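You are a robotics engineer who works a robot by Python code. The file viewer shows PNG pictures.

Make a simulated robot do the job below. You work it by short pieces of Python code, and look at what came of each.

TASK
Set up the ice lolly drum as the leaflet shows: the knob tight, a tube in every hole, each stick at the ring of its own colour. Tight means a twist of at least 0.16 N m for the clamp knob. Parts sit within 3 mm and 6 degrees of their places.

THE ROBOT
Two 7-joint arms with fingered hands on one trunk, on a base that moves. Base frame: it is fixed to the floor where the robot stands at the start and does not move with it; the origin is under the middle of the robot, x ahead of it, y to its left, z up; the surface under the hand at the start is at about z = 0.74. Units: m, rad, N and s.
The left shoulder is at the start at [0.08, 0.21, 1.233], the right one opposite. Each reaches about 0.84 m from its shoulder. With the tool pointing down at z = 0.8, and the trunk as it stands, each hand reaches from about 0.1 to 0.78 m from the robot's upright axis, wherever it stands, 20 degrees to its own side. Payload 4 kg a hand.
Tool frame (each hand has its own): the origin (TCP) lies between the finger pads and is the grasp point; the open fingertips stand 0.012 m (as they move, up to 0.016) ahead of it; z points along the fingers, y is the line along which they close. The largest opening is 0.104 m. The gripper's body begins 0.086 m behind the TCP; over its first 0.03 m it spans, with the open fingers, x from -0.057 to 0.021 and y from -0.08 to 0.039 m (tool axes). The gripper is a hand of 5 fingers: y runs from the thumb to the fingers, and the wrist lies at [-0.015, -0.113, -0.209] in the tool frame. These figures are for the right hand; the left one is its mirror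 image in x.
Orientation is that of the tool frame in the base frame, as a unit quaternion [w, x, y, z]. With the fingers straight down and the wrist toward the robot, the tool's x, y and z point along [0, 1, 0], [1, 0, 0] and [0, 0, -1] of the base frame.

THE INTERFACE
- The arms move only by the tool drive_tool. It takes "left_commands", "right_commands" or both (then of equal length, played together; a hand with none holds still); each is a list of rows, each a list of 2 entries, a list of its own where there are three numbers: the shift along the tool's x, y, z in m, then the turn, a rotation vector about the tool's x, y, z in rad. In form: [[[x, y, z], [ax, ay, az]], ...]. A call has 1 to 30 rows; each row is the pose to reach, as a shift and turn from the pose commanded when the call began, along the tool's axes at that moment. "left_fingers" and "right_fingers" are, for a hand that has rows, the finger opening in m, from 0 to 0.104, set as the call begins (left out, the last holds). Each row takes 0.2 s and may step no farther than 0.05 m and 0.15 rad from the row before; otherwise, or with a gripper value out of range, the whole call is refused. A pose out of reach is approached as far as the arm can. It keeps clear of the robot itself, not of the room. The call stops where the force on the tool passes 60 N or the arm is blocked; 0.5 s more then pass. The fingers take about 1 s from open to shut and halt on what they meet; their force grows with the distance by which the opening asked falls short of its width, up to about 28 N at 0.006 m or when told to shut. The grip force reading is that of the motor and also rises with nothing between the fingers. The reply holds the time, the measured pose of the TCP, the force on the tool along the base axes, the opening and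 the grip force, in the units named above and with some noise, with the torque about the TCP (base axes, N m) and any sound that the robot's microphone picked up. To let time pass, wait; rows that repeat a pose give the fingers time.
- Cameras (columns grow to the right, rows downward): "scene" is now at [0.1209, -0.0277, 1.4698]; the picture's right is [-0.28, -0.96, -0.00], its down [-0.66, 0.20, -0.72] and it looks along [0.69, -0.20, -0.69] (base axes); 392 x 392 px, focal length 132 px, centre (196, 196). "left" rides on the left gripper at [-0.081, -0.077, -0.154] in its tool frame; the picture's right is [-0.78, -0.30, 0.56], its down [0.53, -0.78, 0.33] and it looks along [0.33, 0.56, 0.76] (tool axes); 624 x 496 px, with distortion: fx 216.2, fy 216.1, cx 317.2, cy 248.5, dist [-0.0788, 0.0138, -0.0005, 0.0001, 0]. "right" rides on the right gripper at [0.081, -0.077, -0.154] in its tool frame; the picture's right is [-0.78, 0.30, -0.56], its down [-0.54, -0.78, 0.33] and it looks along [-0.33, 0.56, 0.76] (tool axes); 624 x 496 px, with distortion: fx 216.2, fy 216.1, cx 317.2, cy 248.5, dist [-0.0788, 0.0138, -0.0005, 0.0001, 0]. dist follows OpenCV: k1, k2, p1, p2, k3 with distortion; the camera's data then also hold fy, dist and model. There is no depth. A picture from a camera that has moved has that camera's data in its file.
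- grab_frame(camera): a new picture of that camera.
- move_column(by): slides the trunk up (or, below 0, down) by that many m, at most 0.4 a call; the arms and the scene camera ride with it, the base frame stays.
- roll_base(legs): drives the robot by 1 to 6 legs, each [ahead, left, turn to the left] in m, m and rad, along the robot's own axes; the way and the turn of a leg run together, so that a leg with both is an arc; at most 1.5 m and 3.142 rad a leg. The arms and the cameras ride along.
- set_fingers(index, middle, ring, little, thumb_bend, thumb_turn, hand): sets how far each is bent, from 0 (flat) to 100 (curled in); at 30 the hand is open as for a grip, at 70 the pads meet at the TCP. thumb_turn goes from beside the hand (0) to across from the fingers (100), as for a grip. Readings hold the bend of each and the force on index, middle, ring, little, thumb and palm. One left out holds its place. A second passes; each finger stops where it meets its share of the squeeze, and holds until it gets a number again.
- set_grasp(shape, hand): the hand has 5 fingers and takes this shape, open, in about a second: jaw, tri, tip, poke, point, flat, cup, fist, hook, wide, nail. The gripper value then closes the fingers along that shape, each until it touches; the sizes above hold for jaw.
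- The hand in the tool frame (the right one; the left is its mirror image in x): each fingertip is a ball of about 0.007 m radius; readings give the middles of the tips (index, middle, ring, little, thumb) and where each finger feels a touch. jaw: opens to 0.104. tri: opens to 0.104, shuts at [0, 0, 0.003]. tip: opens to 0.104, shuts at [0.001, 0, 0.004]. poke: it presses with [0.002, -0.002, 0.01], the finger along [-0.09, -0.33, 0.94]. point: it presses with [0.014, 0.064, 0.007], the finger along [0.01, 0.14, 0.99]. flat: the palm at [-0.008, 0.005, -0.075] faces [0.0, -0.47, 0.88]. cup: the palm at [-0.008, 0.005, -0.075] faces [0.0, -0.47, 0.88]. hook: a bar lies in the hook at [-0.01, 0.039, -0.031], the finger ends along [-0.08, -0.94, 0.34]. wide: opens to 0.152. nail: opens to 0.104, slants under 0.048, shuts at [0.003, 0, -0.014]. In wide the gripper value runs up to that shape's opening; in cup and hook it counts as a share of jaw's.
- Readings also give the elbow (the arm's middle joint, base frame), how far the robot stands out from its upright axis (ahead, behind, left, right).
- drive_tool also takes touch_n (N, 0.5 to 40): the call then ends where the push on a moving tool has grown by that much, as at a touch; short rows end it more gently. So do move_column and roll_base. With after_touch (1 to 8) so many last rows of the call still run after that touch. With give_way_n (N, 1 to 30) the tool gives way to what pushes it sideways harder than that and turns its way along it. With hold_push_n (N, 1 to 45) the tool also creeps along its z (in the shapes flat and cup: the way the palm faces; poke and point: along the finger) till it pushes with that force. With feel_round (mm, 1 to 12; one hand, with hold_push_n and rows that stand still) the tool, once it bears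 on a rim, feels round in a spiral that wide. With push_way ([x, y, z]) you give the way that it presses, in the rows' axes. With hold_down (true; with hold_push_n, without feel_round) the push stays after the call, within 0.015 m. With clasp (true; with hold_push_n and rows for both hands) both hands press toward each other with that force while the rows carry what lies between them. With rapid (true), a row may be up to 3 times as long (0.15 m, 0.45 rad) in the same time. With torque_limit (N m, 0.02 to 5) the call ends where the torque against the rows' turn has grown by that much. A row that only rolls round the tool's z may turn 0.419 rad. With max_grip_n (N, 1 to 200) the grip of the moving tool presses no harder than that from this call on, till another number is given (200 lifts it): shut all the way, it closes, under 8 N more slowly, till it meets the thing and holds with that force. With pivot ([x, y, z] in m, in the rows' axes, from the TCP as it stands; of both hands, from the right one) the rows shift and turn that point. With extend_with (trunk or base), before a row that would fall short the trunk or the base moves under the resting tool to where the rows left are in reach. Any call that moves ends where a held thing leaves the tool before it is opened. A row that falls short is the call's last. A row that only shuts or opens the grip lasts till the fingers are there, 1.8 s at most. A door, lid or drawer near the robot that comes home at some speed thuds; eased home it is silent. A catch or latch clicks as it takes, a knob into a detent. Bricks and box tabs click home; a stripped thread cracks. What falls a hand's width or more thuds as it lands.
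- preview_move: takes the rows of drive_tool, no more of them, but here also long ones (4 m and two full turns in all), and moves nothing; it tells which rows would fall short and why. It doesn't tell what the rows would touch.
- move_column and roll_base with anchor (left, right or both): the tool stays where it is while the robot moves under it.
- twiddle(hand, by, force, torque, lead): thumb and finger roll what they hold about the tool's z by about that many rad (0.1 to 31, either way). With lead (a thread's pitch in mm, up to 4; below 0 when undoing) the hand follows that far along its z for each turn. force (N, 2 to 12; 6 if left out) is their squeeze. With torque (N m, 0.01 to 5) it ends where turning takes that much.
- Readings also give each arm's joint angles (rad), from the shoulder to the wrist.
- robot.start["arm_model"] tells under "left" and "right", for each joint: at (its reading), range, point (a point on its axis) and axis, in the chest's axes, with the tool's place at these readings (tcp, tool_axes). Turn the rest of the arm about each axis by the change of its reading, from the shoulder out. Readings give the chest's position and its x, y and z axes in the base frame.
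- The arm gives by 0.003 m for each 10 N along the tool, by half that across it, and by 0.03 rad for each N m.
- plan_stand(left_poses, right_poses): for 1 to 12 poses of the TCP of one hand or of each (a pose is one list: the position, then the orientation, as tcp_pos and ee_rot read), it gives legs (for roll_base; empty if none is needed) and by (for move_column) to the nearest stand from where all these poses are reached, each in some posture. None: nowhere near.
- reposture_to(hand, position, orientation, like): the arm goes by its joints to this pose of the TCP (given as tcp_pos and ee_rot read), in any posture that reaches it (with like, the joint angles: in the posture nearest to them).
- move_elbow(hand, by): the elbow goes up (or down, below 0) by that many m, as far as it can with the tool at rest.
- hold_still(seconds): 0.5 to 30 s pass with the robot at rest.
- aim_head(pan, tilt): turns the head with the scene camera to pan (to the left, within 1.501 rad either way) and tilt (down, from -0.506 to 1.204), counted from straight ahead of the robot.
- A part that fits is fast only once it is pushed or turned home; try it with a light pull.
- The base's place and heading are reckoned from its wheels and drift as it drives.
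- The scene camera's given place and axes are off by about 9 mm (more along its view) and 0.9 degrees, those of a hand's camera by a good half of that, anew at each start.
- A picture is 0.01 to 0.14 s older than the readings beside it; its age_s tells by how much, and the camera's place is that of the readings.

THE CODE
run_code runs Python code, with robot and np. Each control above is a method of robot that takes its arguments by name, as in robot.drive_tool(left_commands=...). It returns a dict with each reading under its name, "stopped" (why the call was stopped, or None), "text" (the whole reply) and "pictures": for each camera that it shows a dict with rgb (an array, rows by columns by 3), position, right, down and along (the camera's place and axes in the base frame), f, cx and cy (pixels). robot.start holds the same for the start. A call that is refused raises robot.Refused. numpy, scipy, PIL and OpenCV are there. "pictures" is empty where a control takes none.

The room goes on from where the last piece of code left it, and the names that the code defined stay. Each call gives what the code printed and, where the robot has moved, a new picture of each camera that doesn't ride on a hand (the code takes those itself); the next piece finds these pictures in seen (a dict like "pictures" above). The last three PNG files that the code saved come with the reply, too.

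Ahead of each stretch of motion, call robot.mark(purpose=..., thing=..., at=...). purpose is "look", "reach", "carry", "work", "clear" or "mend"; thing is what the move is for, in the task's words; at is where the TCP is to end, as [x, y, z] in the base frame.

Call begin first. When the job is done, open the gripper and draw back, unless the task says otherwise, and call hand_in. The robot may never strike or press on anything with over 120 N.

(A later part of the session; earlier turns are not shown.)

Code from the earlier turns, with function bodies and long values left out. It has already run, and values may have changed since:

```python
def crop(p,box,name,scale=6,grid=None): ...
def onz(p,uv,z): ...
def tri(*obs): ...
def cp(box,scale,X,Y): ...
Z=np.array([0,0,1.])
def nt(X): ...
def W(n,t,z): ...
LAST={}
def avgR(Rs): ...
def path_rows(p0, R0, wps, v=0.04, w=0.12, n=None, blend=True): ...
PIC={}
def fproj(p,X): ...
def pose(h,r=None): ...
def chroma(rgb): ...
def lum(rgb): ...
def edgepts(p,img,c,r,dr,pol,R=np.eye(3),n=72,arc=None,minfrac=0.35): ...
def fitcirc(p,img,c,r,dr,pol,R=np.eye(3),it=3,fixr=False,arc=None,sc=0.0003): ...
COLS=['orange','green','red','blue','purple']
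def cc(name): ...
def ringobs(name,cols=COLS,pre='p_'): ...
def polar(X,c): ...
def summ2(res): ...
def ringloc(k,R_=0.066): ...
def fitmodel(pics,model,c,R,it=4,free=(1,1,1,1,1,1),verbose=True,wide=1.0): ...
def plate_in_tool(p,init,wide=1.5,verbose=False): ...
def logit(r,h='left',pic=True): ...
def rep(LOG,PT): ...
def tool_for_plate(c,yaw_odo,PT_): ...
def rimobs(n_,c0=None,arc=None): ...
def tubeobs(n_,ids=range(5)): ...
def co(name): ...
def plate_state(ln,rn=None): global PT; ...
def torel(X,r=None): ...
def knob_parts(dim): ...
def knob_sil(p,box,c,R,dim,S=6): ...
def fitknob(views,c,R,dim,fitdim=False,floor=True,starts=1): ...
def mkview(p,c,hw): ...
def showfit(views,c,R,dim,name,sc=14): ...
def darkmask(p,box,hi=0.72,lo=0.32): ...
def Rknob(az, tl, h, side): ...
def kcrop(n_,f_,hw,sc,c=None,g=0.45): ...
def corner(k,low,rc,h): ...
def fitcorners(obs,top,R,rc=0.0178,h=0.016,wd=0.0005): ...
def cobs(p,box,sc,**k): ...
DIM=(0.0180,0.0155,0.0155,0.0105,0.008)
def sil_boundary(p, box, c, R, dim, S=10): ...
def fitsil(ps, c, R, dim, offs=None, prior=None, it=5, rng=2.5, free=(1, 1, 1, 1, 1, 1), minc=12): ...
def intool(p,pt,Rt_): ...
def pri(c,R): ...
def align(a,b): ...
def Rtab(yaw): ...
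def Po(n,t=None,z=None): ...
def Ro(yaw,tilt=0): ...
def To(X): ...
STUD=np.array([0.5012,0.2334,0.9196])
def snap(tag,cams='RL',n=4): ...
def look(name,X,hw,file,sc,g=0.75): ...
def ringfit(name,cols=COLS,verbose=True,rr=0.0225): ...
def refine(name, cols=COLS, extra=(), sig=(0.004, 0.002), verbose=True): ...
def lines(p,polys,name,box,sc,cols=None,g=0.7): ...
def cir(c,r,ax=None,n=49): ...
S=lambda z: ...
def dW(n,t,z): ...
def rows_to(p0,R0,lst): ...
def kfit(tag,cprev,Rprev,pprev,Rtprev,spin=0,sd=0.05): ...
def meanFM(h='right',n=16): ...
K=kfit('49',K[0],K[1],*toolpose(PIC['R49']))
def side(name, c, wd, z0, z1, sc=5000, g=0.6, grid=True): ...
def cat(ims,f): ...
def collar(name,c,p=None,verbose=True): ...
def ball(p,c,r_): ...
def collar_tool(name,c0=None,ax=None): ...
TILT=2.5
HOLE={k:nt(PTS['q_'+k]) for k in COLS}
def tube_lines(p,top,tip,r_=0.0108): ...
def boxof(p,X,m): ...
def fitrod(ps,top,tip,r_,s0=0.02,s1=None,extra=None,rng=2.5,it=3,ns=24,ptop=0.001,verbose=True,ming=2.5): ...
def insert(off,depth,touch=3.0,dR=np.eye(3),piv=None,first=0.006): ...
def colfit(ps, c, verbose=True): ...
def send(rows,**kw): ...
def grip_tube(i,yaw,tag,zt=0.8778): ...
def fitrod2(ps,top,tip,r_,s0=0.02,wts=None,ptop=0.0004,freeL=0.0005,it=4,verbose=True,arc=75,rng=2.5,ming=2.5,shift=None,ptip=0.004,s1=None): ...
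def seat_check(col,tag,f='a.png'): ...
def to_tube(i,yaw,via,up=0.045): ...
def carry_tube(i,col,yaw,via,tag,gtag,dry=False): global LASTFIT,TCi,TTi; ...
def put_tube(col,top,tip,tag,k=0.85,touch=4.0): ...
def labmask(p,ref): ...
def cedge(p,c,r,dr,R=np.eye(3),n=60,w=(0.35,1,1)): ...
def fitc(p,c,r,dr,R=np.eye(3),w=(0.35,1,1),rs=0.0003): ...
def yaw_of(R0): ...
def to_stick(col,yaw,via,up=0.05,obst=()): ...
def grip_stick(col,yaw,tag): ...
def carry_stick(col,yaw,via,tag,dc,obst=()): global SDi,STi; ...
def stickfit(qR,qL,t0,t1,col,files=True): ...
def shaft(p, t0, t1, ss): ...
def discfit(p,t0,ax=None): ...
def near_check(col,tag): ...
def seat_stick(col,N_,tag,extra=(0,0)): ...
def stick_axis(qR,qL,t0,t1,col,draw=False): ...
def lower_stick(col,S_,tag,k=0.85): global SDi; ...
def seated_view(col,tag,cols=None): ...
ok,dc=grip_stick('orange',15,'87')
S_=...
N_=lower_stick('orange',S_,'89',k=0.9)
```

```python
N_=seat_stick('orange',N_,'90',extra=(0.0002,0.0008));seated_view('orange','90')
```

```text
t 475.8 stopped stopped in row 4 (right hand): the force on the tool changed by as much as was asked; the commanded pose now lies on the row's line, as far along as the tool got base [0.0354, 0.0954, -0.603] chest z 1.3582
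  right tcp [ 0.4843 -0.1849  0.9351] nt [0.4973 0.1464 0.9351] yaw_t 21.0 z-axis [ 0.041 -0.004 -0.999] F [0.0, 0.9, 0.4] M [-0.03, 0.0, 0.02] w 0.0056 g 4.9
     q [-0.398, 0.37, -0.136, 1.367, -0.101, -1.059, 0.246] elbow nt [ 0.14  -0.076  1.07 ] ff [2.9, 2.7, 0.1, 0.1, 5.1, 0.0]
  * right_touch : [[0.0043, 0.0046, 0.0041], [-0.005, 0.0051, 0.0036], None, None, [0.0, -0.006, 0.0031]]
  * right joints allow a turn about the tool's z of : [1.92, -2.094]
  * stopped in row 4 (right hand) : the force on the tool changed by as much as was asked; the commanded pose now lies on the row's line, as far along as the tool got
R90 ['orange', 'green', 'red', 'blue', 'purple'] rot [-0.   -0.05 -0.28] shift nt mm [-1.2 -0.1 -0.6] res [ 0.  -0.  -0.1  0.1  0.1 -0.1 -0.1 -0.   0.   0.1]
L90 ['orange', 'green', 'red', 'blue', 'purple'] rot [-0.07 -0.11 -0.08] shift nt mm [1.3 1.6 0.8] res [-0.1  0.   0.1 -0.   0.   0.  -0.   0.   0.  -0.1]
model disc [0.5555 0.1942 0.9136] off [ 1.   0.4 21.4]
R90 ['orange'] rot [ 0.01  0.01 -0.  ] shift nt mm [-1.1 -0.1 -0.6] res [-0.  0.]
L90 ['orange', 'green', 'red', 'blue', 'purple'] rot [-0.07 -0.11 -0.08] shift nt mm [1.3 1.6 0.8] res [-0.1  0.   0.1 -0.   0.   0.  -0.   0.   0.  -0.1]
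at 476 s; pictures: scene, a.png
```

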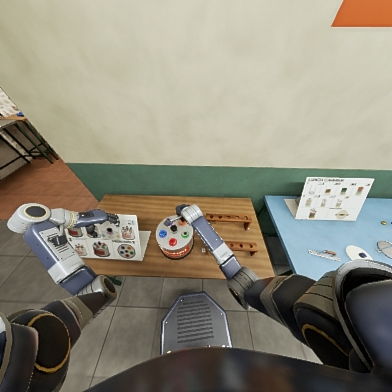

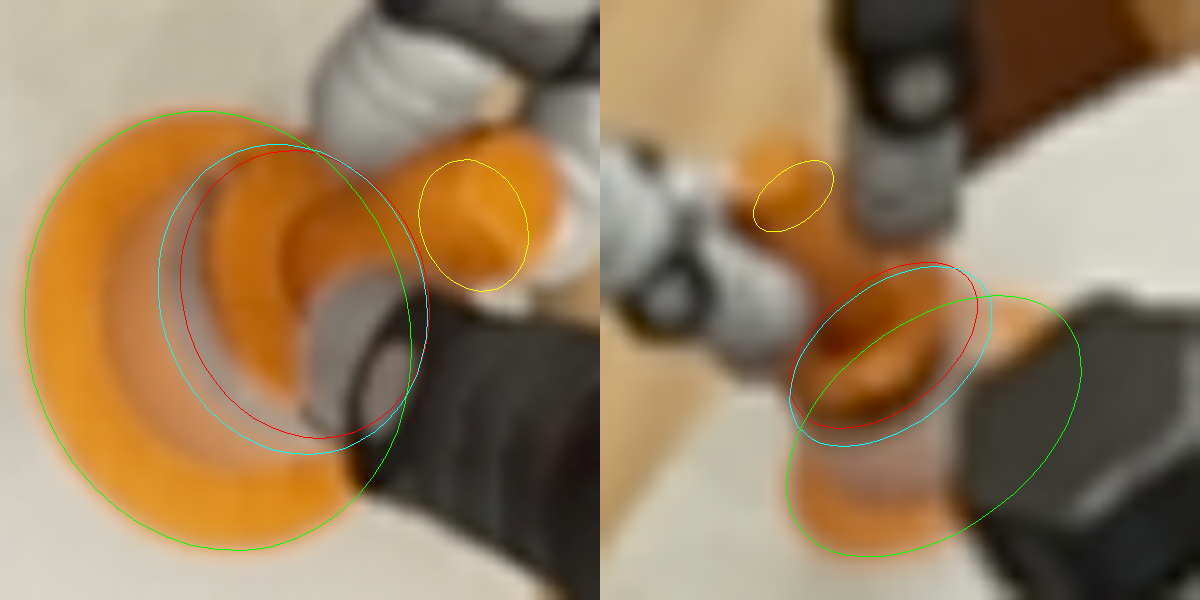

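```python
p0,R0=pose('right');pa=p0+dW(-0.0012,-0.0005,0)
r=send(rows_to(p0,R0,[(pa-[0,0,z],R0) for z in[0.0003,0.002,0.004,0.0055,0.007,0.0085]]),touch_n=2.2);snap('91');near_check('orange','91');seated_view('orange','91')
```

```text
t 477.6 stopped stopped in row 6 (right hand): the force on the tool changed by as much as was asked; the commanded pose now lies on the row's line, as far along as the tool got base [0.0353, 0.0954, -0.603] chest z 1.3582
  right tcp [ 0.481  -0.1838  0.929 ] nt [0.494  0.1453 0.929 ] yaw_t 21.0 z-axis [ 0.041 -0.004 -0.999] F [-0.4, -0.1, 1.3] M [-0.03, -0.02, -0.01] w 0.0054 g 4.8
     q [-0.396, 0.36, -0.138, 1.361, -0.103, -1.044, 0.248] elbow nt [ 0.138 -0.076  1.069] ff [3.0, 3.0, 0.1, 0.0, 5.0, 0.0]
  * right_touch : [[0.0045, 0.0047, 0.0039], [-0.005, 0.0055, 0.0037], None, None, [0.0004, -0.0063, 0.0037]]
  * right joints allow a turn about the tool's z of : [1.92, -2.094]
  * stopped in row 6 (right hand) : the force on the tool changed by as much as was asked; the commanded pose now lies on the row's line, as far along as the tool got
R91 ['orange', 'green', 'red', 'blue', 'purple'] rot [-0.03 -0.03 -0.23] shift nt mm [1.1 0.3 0.9] res [ 0.1 -0.  -0.1  0.   0.1 -0.  -0.1 -0.   0.   0.1]
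L91 ['orange', 'green', 'red', 'blue', 'purple'] rot [-0.07 -0.1  -0.04] shift nt mm [1.1 1.6 0.9] res [-0.2  0.1  0.1 -0.1  0.   0.1 -0.1  0.   0.  -0.1]
model disc [0.554  0.1931 0.9081] off [-0.5 -0.7 15.9]
R91 ['orange'] rot [-0.   -0.01 -0.  ] shift nt mm [1.3 0.2 0.7] res [ 0. -0.]
L91 ['orange', 'green', 'red', 'blue', 'purple'] rot [-0.07 -0.1  -0.04] shift nt mm [1.1 1.6 0.9] res [-0.2  0.1  0.1 -0.1  0.   0.1 -0.1  0.   0.  -0.1]
at 478 s; pictures: scene, a.png
```

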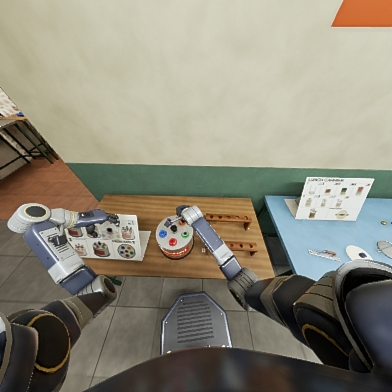

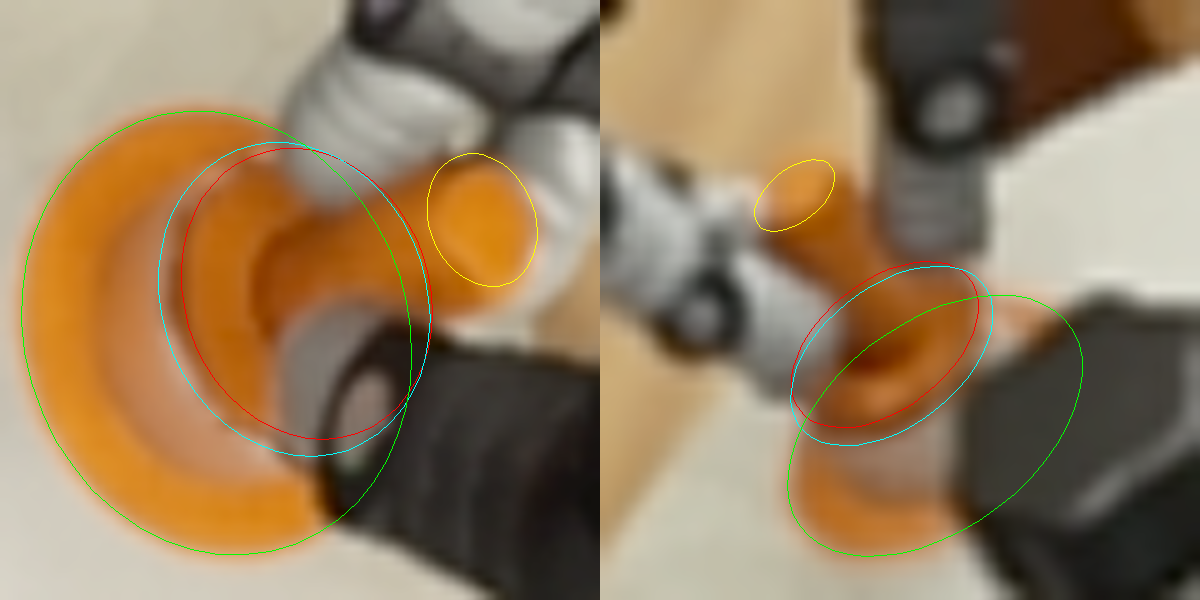

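```python
r=to_stick('green',20,[(0.49,0.085,0.968)],up=0.05,obst=['blue','purple','red'])
snap('92');look('L92',W(*STUD),55,'c.png',8)
ok,dc=grip_stick('green',20,'92')
if ok: S_=carry_stick('green',15,[(0.455,0.05,0.925),(0.477,0.152,0.934)],'93',dc,obst=['blue','purple','red','orange']);stick_axis(*S_,'green',True)
```

```text
low over drum 0.962 every row is in reach
t 482.1 stopped None base [0.0353, 0.0954, -0.603] chest z 1.3592
  right tcp [ 0.2849 -0.2489  0.8902] nt [ 0.3775 -0.0253  0.8902] yaw_t 15.5 z-axis [ 0.041 -0.014 -0.999] F [-0.2, -0.5, -0.6] M [-0.02, 0.02, 0.02] w 0.0355 g 0.0
     q [-0.182, -0.255, 0.035, 1.833, 0.07, -0.888, -0.093] elbow nt [-0.032 -0.133  1.075] ff [0.1, 0.0, 0.1, 0.0, 0.1, 0.1]
  * right joints allow a turn about the tool's z of : [1.92, -3.84]
L92 (np.int64(314), np.int64(99), np.int64(424), np.int64(209)) 8
disc [0.4477 0.0138 0.837 ] to [0.4459 0.0128 0.8574]
t 483.4 stopped None base [0.0354, 0.0954, -0.603] chest z 1.3592
  right tcp [ 0.2833 -0.2477  0.8546] nt [ 0.3755 -0.0254  0.8546] yaw_t 15.6 z-axis [ 0.043 -0.014 -0.999] F [0.3, -1.3, -0.2] M [0.0, -0.01, -0.01] w 0.0286 g 0.1
     q [-0.183, -0.262, 0.033, 1.721, 0.075, -0.771, -0.101] elbow nt [-0.037 -0.134  1.074] ff [0.0, 0.1, 0.1, 0.0, 0.1, 0.0]
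  * right joints allow a turn about the tool's z of : [3.316, -3.84]
t 485.5 stopped None base [0.0353, 0.0954, -0.603] chest z 1.3592
  right tcp [ 0.2833 -0.2477  0.8546] nt [ 0.3755 -0.0254  0.8546] yaw_t 15.6 z-axis [ 0.039 -0.015 -0.999] F [0.3, -0.5, -0.9] M [0.0, 0.01, 0.0] w 0.005 g 4.8
     q [-0.183, -0.262, 0.033, 1.721, 0.075, -0.771, -0.101] elbow nt [-0.037 -0.134  1.074] ff [3.1, 2.6, 0.0, 0.0, 5.1, 0.1]
  * left_mean force : [-0.05, -0.04, -0.12]
  * right_mean force : [-0.09, -0.16, 0.11]
  * right_touch : [[0.0062, 0.006, 0.0042], [-0.0041, 0.0073, 0.0045], None, None, [0.0, -0.0048, 0.0024]]
  * right joints allow a turn about the tool's z of : [3.316, -3.84]
[[0.0093, 0.0104, 0.0046], [-0.0087, 0.0104, 0.0037], [-0.0249, -0.0068, -0.0635], [-0.036, -0.0073, -0.0679], [-0.0001, -0.0102, 0.0031]]
grip ok True
disc in tool [-0.      0.0019  0.0176]
rows 14 stray mm 0.0 low over drum 0.929 every row is in reach
t 489.4 stopped None base [0.0354, 0.0954, -0.603] chest z 1.3585
  right tcp [ 0.4103 -0.1496  1.0314] nt [0.417  0.1296 1.0314] yaw_t 11.2 z-axis [ 0.039 -0.028 -0.999] F [0.8, -0.1, 0.2] M [0.0, -0.02, -0.02] w 0.0048 g 4.6
     q [-0.464, 0.295, -0.229, 1.824, -0.286, -1.508, 0.483] elbow nt [ 0.124 -0.082  1.065] ff [3.3, 2.6, 0.0, 0.0, 5.3, 0.1]
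  * right_touch : [[0.0063, 0.0058, 0.0033], [-0.0038, 0.0066, 0.0038], None, None, [-0.0001, -0.0055, 0.003]]
  * right joints allow a turn about the tool's z of : [2.967, -3.84]
R93 ['orange', 'green', 'red', 'blue', 'purple'] rot [-0.02 -0.01 -0.1 ] shift nt mm [-0.9  0.5 -0. ] res [ 0.  -0.  -0.  -0.  -0.1  0.  -0.   0.   0.1  0. ]
L93 ['orange', 'green', 'red', 'blue', 'purple'] rot [-0.05 -0.09 -0.03] shift nt mm [1.2 1.4 0.7] res [-0.1  0.1  0.1 -0.   0.   0.  -0.1  0.   0.  -0.1]
model [0.4793 0.1722 1.0144] [0.4799 0.1715 0.9194] off [-0.3  0.7 27. ]
n 17 disc fit [-0.6  1.3] 29 disc off [-0.5  1.6] tip off [1.3 1.5]
at 489 s; pictures: scene, c.png, a.png, b.png
```

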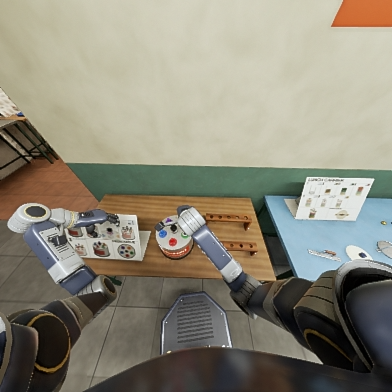

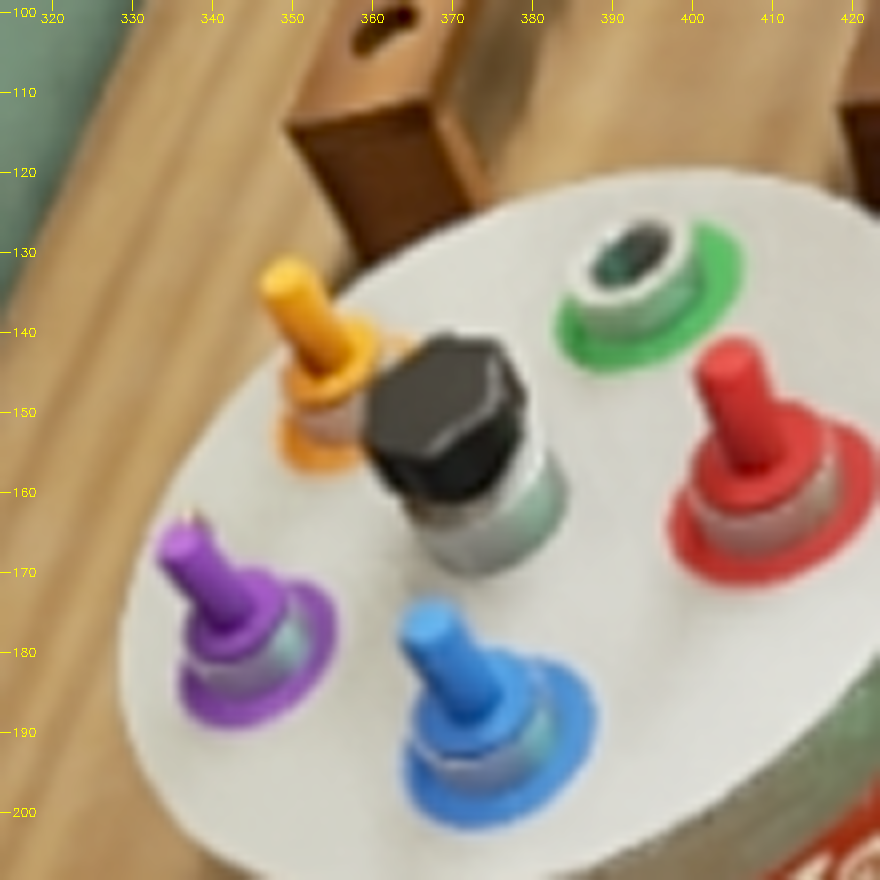

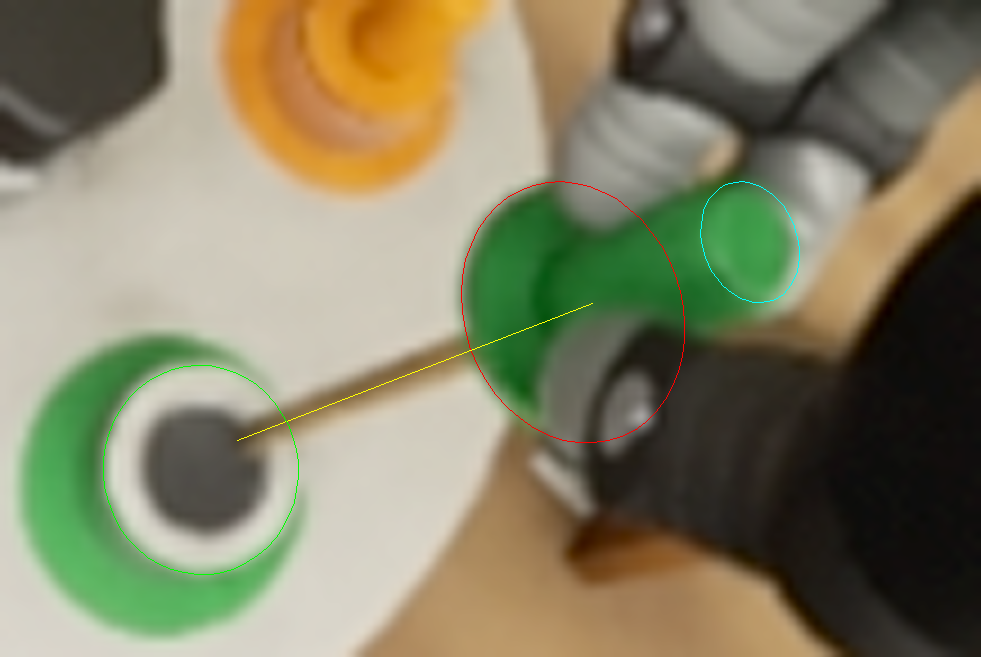

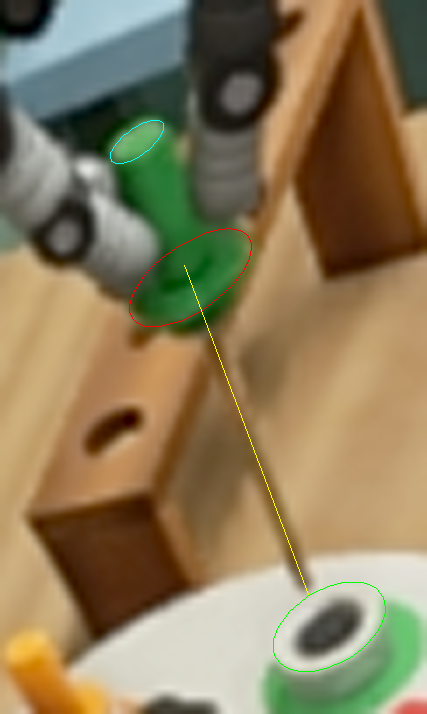

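```python
N_=lower_stick('green',S_,'94',k=0.9)
```

```text
n 17 disc fit [-0.6  1.3] 29 disc off [-0.5  1.6] tip off [1.3 1.5]
t 491.6 stopped None base [0.0354, 0.0954, -0.603] chest z 1.3585
  right tcp [ 0.4108 -0.1517  0.9348] nt [0.4187 0.1283 0.9348] yaw_t 11.3 z-axis [ 0.029 -0.013 -1.   ] F [-0.8, 0.7, 0.1] M [0.0, 0.01, 0.04] w 0.0036 g 5.1
     q [-0.443, 0.157, -0.225, 1.628, -0.309, -1.192, 0.557] elbow nt [ 0.085 -0.1    1.057] ff [3.6, 2.8, 0.0, 0.0, 5.5, 0.1]
  * right_touch : [[0.006, 0.0072, 0.0049], [-0.0049, 0.0062, 0.0048], None, None, [0.0001, -0.0055, 0.0039]]
  * right joints allow a turn about the tool's z of : [2.618, -3.491]
R94 ['orange', 'green', 'red', 'blue', 'purple'] rot [ 0.04  0.04 -0.22] shift nt mm [0.1 1.4 0.1] res [-0.   0.1  0.  -0.1 -0.   0.  -0.1 -0.   0.1  0.1]
L94 ['orange', 'green', 'red', 'blue', 'purple'] rot [-0.05 -0.07 -0.06] shift nt mm [1.5 1.4 0.6] res [-0.   0.1  0.  -0.1  0.   0.  -0.1  0.   0.  -0.1]
model disc [0.4806 0.171  0.9172] off [ 0.3  0.2 24.8]
at 492 s; pictures: scene, a.png
```

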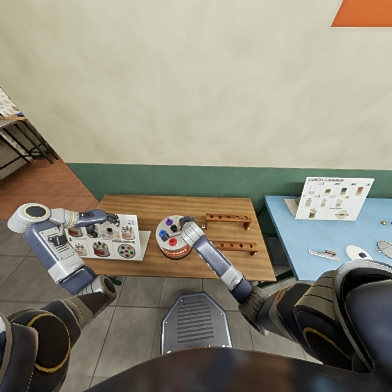

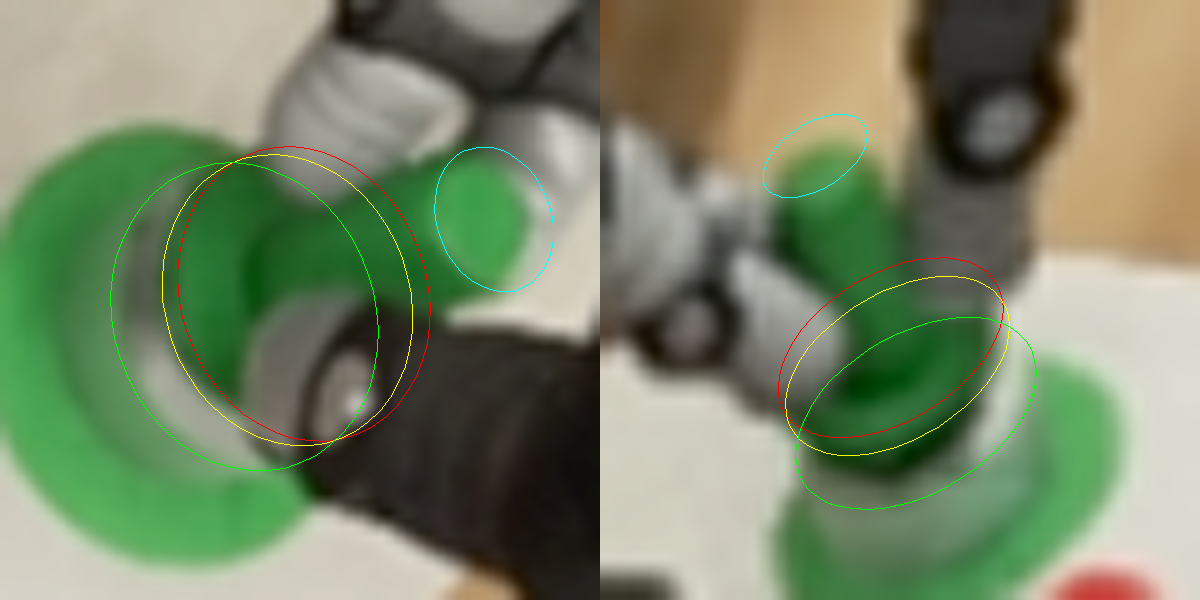

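```python
p0,R0=pose('right');d=N_[2][2]-0.9093+0.004
r=send(rows_to(p0,R0,[(p0-[0,0,d*s],R0) for s in[0.15,0.4,0.6,0.75,0.88,1]]),touch_n=2.2);snap('95');near_check('green','95');seated_view('green','95')
```

```text
t 492.7 stopped stopped in row 3 (right hand): the force on the tool changed by as much as was asked; the commanded pose now lies on the row's line, as far along as the tool got base [0.0354, 0.0954, -0.603] chest z 1.3585
  right tcp [ 0.4105 -0.1522  0.9336] nt [0.4188 0.1277 0.9336] yaw_t 11.3 z-axis [ 0.029 -0.013 -1.   ] F [-0.3, -0.3, -0.9] M [-0.03, 0.0, 0.0] w 0.0038 g 5.7
     q [-0.443, 0.154, -0.225, 1.623, -0.311, -1.187, 0.559] elbow nt [ 0.083 -0.102  1.058] ff [3.8, 2.8, 0.0, 0.1, 5.6, 0.0]
  * right_touch : [[0.0055, 0.0077, 0.0038], [-0.0036, 0.0071, 0.0049], None, None, [-0.0002, -0.0046, 0.0043]]
  * right joints allow a turn about the tool's z of : [2.618, -3.491]
  * stopped in row 3 (right hand) : the force on the tool changed by as much as was asked; the commanded pose now lies on the row's line, as far along as the tool got
R95 ['orange', 'green', 'red', 'blue', 'purple'] rot [ 0.1   0.09 -0.2 ] shift nt mm [-1.   1.2 -0.4] res [-0.1  0.1  0.1 -0.1 -0.   0.  -0.  -0.   0.1  0.1]
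L95 ['orange', 'green', 'red', 'blue', 'purple'] rot [-0.05 -0.12 -0.04] shift nt mm [1.3 1.4 0.7] res [-0.1  0.   0.1 -0.   0.   0.  -0.1  0.   0.  -0.1]
model disc [0.4805 0.1712 0.9151] off [ 0.2  0.5 22.7]
R95 ['green'] rot [0.01 0.   0.  ] shift nt mm [-0.8  1.1 -0.7] res [-0. -0.]
L95 ['orange', 'green', 'red', 'blue', 'purple'] rot [-0.05 -0.12 -0.04] shift nt mm [1.3 1.4 0.7] res [-0.1  0.   0.1 -0.   0.   0.  -0.1  0.   0.  -0.1]
at 493 s; pictures: scene, a.png
```

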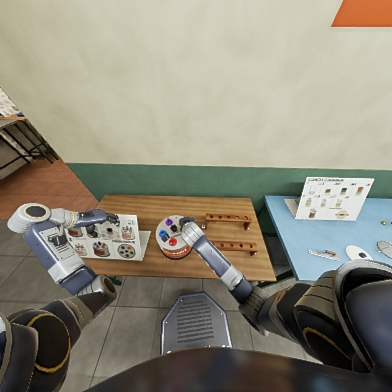

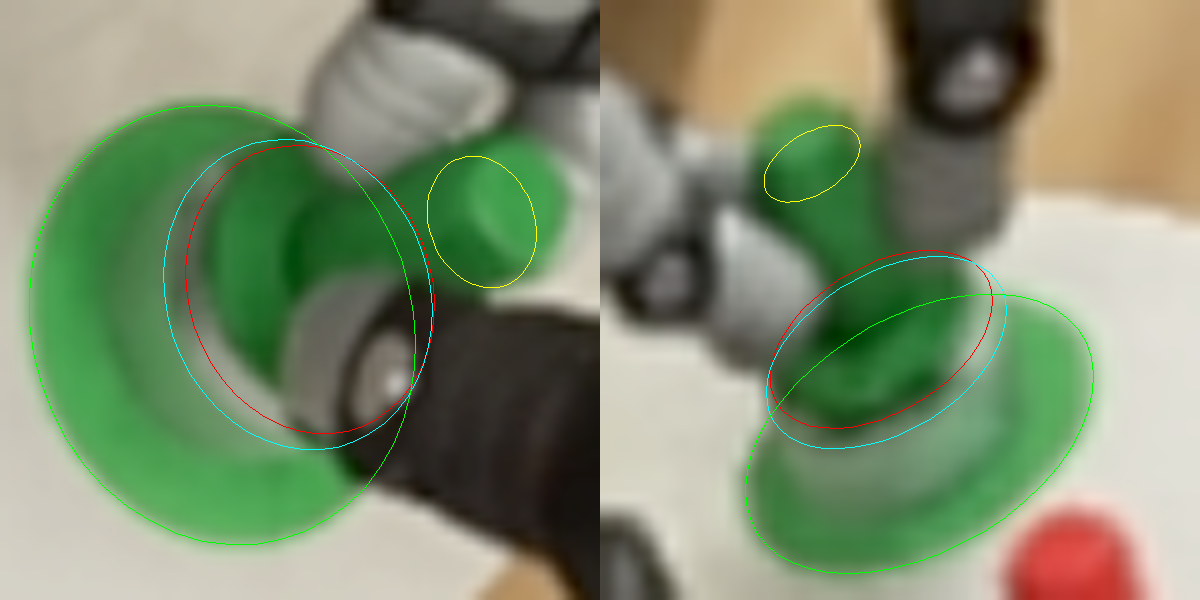

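```python
for tag in['93','88','84']:
    q,_=refine('R'+tag,verbose=False);c=W(HOLE['green'][0],HOLE['green'][1],0.9063)
    f=fitcirc(q,chroma(q['rgb']),c,0.0152,0.002,1,sc=0.0004);g=fitcirc(q,lum(q['rgb']),c,0.0095,0.002,1,sc=0.0004)
    print(tag,'collar',((nt(f['c'])-HOLE['green'])*1e3).round(1),round(f['r'],4),f['n'],'bore',((nt(g['c'])-HOLE['green'])*1e3).round(1),round(g['r'],4),g['n'])
qR,_=refine('R95',verbose=False);qL,_=refine('L95',verbose=False)
c=W(HOLE['green'][0],HOLE['green'][1],0.9085);u=fproj(qR,c[None])[0].astype(int);v=fproj(qL,c[None])[0].astype(int)
a=np.array(cp((u[0]-30,u[1]-28),10,518,192));b=np.array(cp((v[0]-18,v[1]-22),15,803-600,130))
X,er=tri((qR,a),(qL,b));print('handle top',((nt(X)-HOLE['green'])*1e3).round(1),er)
for z in[0.940,0.9415,0.943]:print(z,((nt(onz(qR,a,z))-HOLE['green'])*1e3).round(1),((nt(onz(qL,b,z))-HOLE['green'])*1e3).round(1))
for z in[0.911,0.9125]:
    f=fitc(qR,W(HOLE['green'][0],HOLE['green'][1]+0.001,z),0.0141,0.002,rs=0.00005);print(z,((nt(f['c'])-HOLE['green'])*1e3).round(1),f['n'])
print(LAST['r']['right_fingertips'])
```

```text
93 collar [-0.1  0.4 13.9] 0.0151 57 bore [ 0.1 -0.3 13.9] 0.0098 67
88 collar [ 0.5  0.5 13.9] 0.0154 72 bore [ 0.3  0.  13.9] 0.01 72
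84 collar [ 0.5  0.5 13.9] 0.0155 41 bore [ 0.1 -0.4 13.9] 0.0097 72
handle top [-0.8  1.6 50.8] [array([-0.6,  0.5]), array([-0.4, -0.2])]
0.94 [ 2.4  0.1 47.6] [ 0.4 -1.7 47.6]
0.9415 [ 1.3  0.7 49.1] [-0.5  0.1 49.1]
0.943 [ 0.2  1.3 50.6] [-1.5  1.8 50.6]
0.911 [ 1.2  0.3 18.6] 21
0.9125 [ 0.4  0.7 20.1] 24
[[0.0093, 0.0104, 0.0046], [-0.0087, 0.0104, 0.0037], [-0.0254, -0.0049, -0.0639], [-0.037, -0.0066, -0.0688], [0.001, -0.0108, 0.0039]]
at 493 s; pictures: none, as the robot has not moved
```

```python
p0,R0=pose('right');pa=p0+dW(0.0,-0.0012,0)
r=send(rows_to(p0,R0,[(pa-[0,0,z],R0) for z in[0.0,0.0008,0.0025,0.0045,0.006,0.0075,0.009]]),touch_n=2.5);snap('96');near_check('green','96');seated_view('green','96')
```

```text
t 494.6 stopped stopped in row 7 (right hand): the force on the tool changed by as much as was asked; the commanded pose now lies on the row's line, as far along as the tool got base [0.0353, 0.0954, -0.603] chest z 1.3585
  right tcp [ 0.4101 -0.1523  0.9281] nt [0.4185 0.1274 0.9281] yaw_t 11.3 z-axis [ 0.029 -0.013 -1.   ] F [-0.5, -0.3, 1.4] M [0.0, 0.01, 0.01] w 0.0038 g 5.1
     q [-0.442, 0.145, -0.223, 1.614, -0.312, -1.168, 0.562] elbow nt [ 0.084 -0.106  1.058] ff [3.5, 3.2, 0.0, 0.0, 5.5, 0.0]
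  * right_touch : [[0.0057, 0.0066, 0.0048], [-0.0039, 0.0071, 0.004], None, None, [0.0002, -0.005, 0.0032]]
  * right joints allow a turn about the tool's z of : [2.618, -3.491]
  * stopped in row 7 (right hand) : the force on the tool changed by as much as was asked; the commanded pose now lies on the row's line, as far along as the tool got
R96 ['orange', 'green', 'red', 'blue', 'purple'] rot [-0.    0.12 -0.21] shift nt mm [-0.6  0.8  0.9] res [-0.   0.   0.1 -0.1 -0.1  0.  -0.1 -0.   0.1  0.1]
L96 ['orange', 'green', 'red', 'blue', 'purple'] rot [-0.07 -0.11 -0.03] shift nt mm [1.2 1.4 0.6] res [-0.1  0.   0.  -0.   0.   0.  -0.1  0.   0.1 -0.1]
model disc [0.4801 0.1696 0.9096] off [-0.2 -1.1 17.2]
R96 ['green'] rot [ 0. -0.  0.] shift nt mm [ 0.   0.4 -0.1] res [-0. -0.]
L96 ['orange', 'green', 'red', 'blue', 'purple'] rot [-0.07 -0.11 -0.03] shift nt mm [1.2 1.4 0.6] res [-0.1  0.   0.  -0.   0.   0.  -0.1  0.   0.1 -0.1]
at 495 s; pictures: scene, a.png
```

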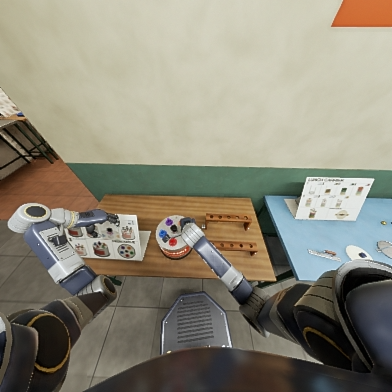

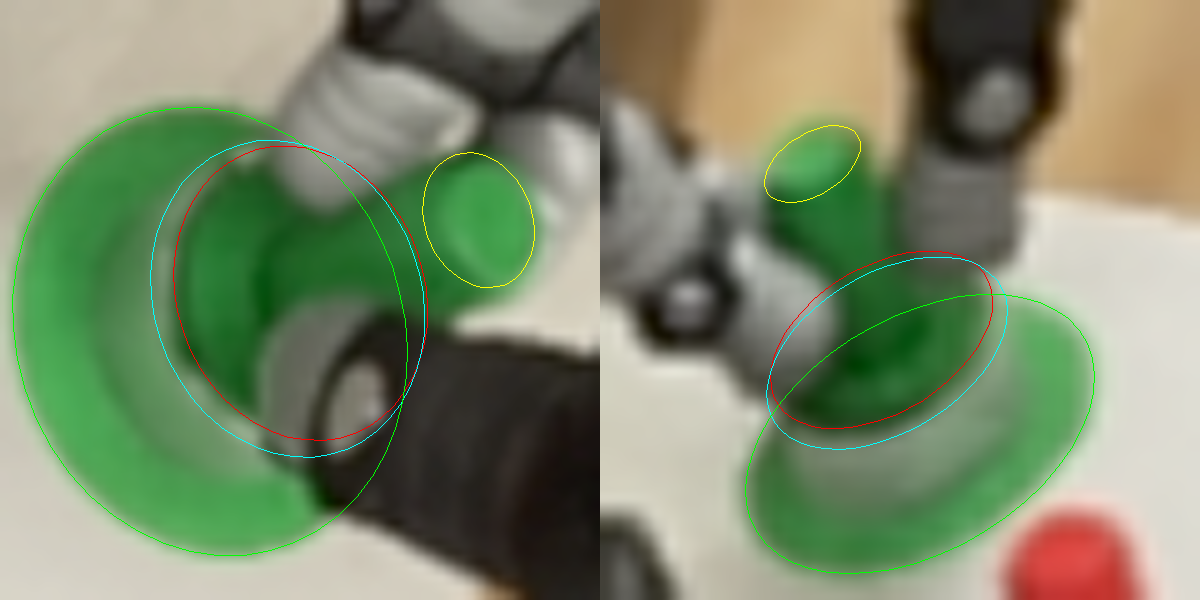

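```python
p0,R0=pose('right');Pe=Po(0.43,0.04,1.02)
robot.mark(purpose='clear',thing='green stick and the drum',at=[float(v) for v in Pe])
rows=[[[0,0,0],[0,0,0]],[[0,0,-0.002],[0,0,0]]]+path_rows(p0,R0,[(p0+[0,0,0.06],R0),(Pe,Ro(45,TILT))],0.035)
print(robot.preview_move(right_commands=rows)['text'].split('\n')[0])
r=send(rows,right_fingers=0.05)
snap('97','RLS',6)
qR,xR=refine('R97');qL,xL=refine('L97')
P_=[];C_=[]
for k in COLS:
    c=W(HOLE[k][0],HOLE[k][1],0.9085);P_+=[cir(c,0.014),cir(c+[0,0,0.028],0.0058),cir(W(HOLE[k][0],HOLE[k][1],0.8923),0.0152)];C_+=[(255,255,255),(0,0,0),(0,255,255)]
X=[W(*STUD)+d for d in[[0.1,0,-0.03],[-0.1,0,-0.03],[0,0.1,-0.03],[0,-0.1,-0.03],[0.07,0,0.025],[-0.07,0,0.025],[0,0.07,0.025],[0,-0.07,0.025]]]
lines(qR,P_,'a.png',boxof(qR,X,6),6,C_,0.8);lines(qL,P_,'b.png',boxof(qL,X,6),9,C_,0.8)
crop(PIC['S97'],(120,185,290,290),'c.png',6)
```

```text
every row is in reach
t 498.4 stopped None base [0.0354, 0.0954, -0.603] chest z 1.3585
  right tcp [ 0.2898 -0.2144  1.0219] nt [0.3605 0.0051 1.0219] yaw_t 40.7 z-axis [ 0.037 -0.002 -0.999] F [-0.2, 0.4, -0.3] M [0.01, -0.02, -0.02] w 0.0501 g 0.1
     q [-0.112, -0.038, 0.044, 2.135, 0.36, -1.501, -0.506] elbow nt [ 0.026 -0.117  1.058] ff [0.1, 0.0, 0.0, 0.0, 0.0, 0.0]
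  * right joints allow a turn about the tool's z of : [1.571, -3.665]
R97 ['orange', 'green', 'red', 'blue', 'purple'] rot [ 0.04 -0.07 -0.23] shift nt mm [-0.5 -0.7  0. ] res [-0.  -0.  -0.  -0.  -0.   0.1  0.1 -0.1  0.1  0.1]
L97 ['orange', 'green', 'red', 'blue', 'purple'] rot [-0.08 -0.16 -0.03] shift nt mm [1.  1.5 0.8] res [-0.1  0.   0.  -0.   0.1  0.1 -0.1  0.   0.  -0.1]
at 498 s; pictures: scene, a.png, b.png, c.png
```

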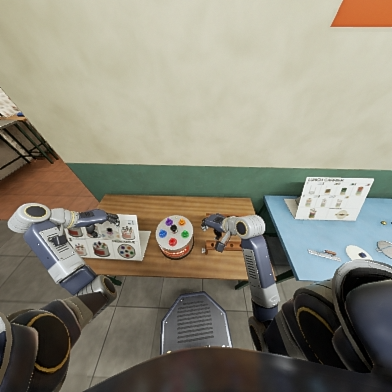

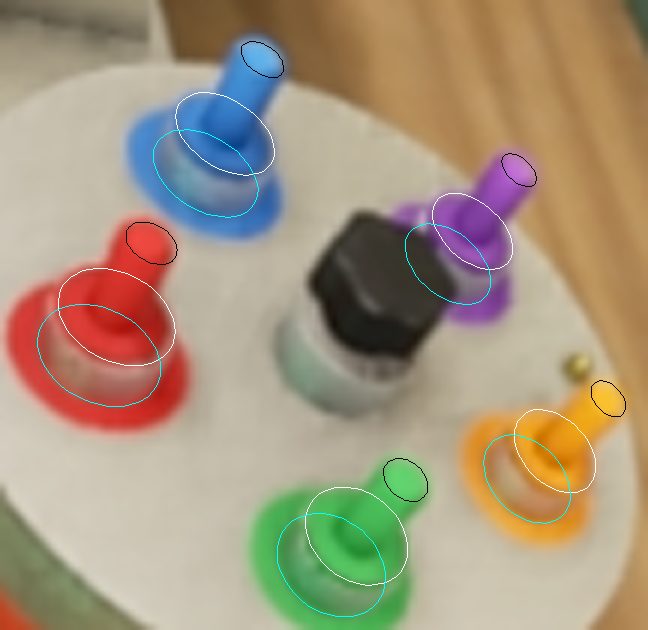

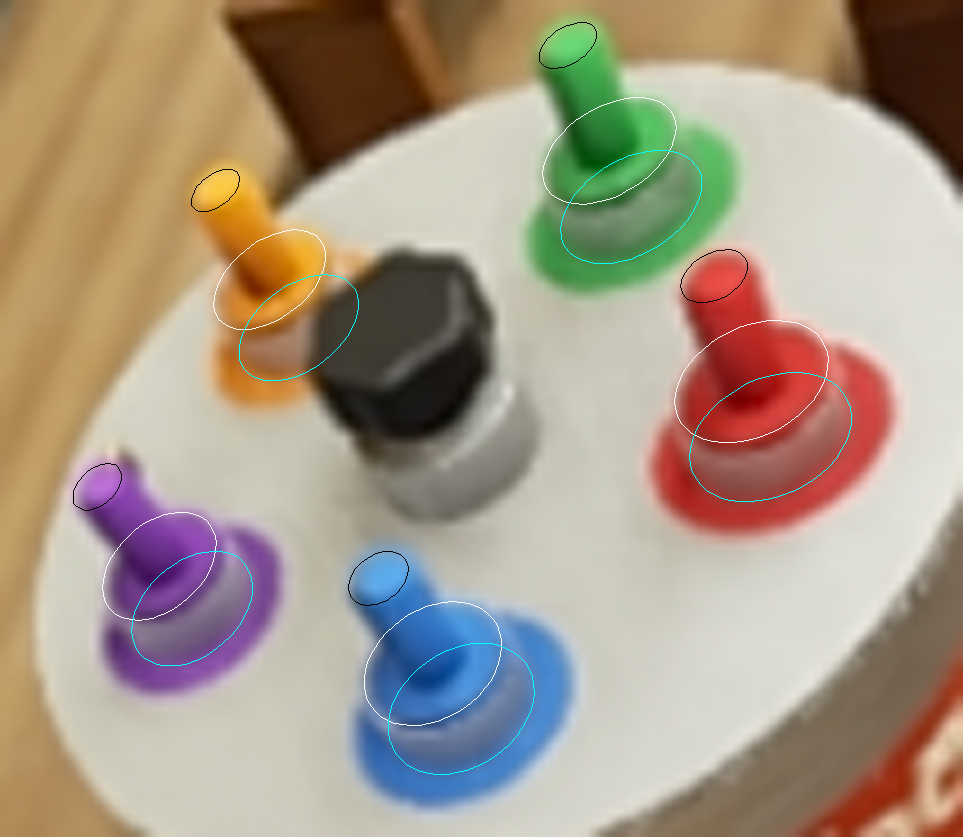

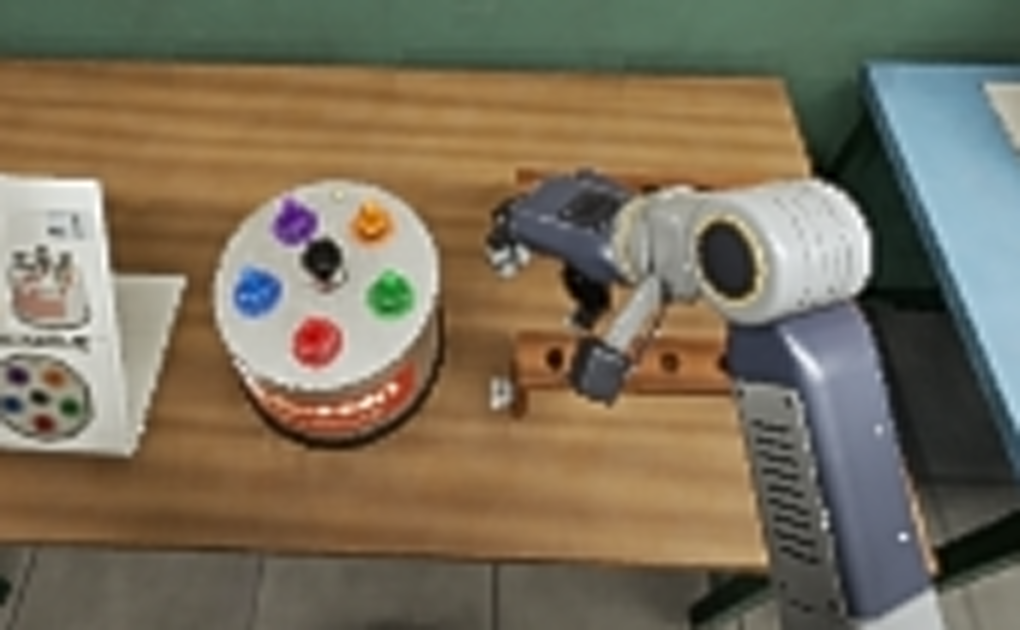

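```python
c,R=fitsil([qR,qL],K[0],K[1],DIM,offs=[0.1,0.1],prior=lambda c,R:(R[:,2]-Z)/0.05,it=6)
print('knob',nt(c),nt(R[:,2]).round(3),'spin %.1f'%np.degrees(np.arctan2(R[1,0],R[0,0])),'was',nt(K[0]),'%.1f'%np.degrees(np.arctan2(K[1][1,0],K[1][0,0])))
showfit([mkview(qR,c,26),mkview(qL,c,22)],c,R,DIM,'a.png')
```

```text
n [62, 61] med px 0.12 shift [[0.0, 0.0], [0.0, 0.0]] grow [0.29 0.21]
knob [0.5011 0.2338 0.9269] [ 0.017 -0.002  1.   ] spin -53.0 was [0.5007 0.2346 0.9281] -56.3
at 498 s; pictures: a.png
```

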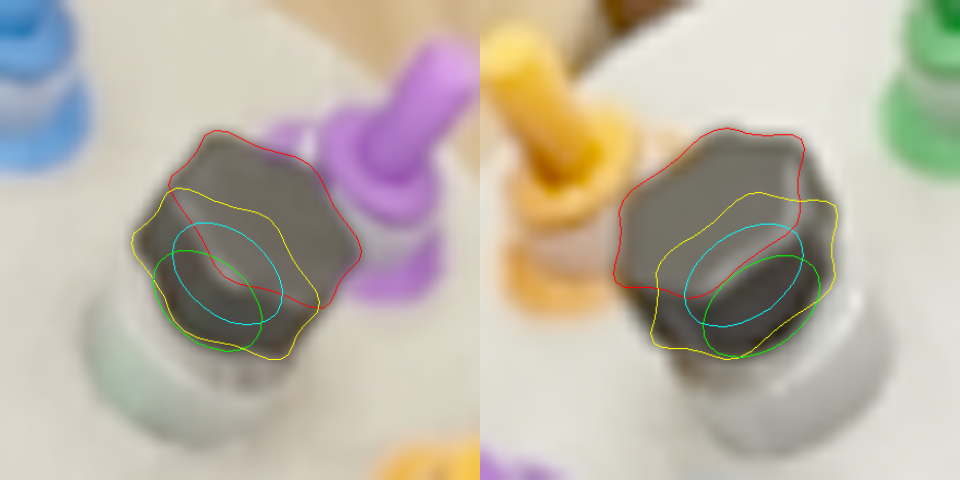

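Request:
hand_in()

```text
Handed in.
```

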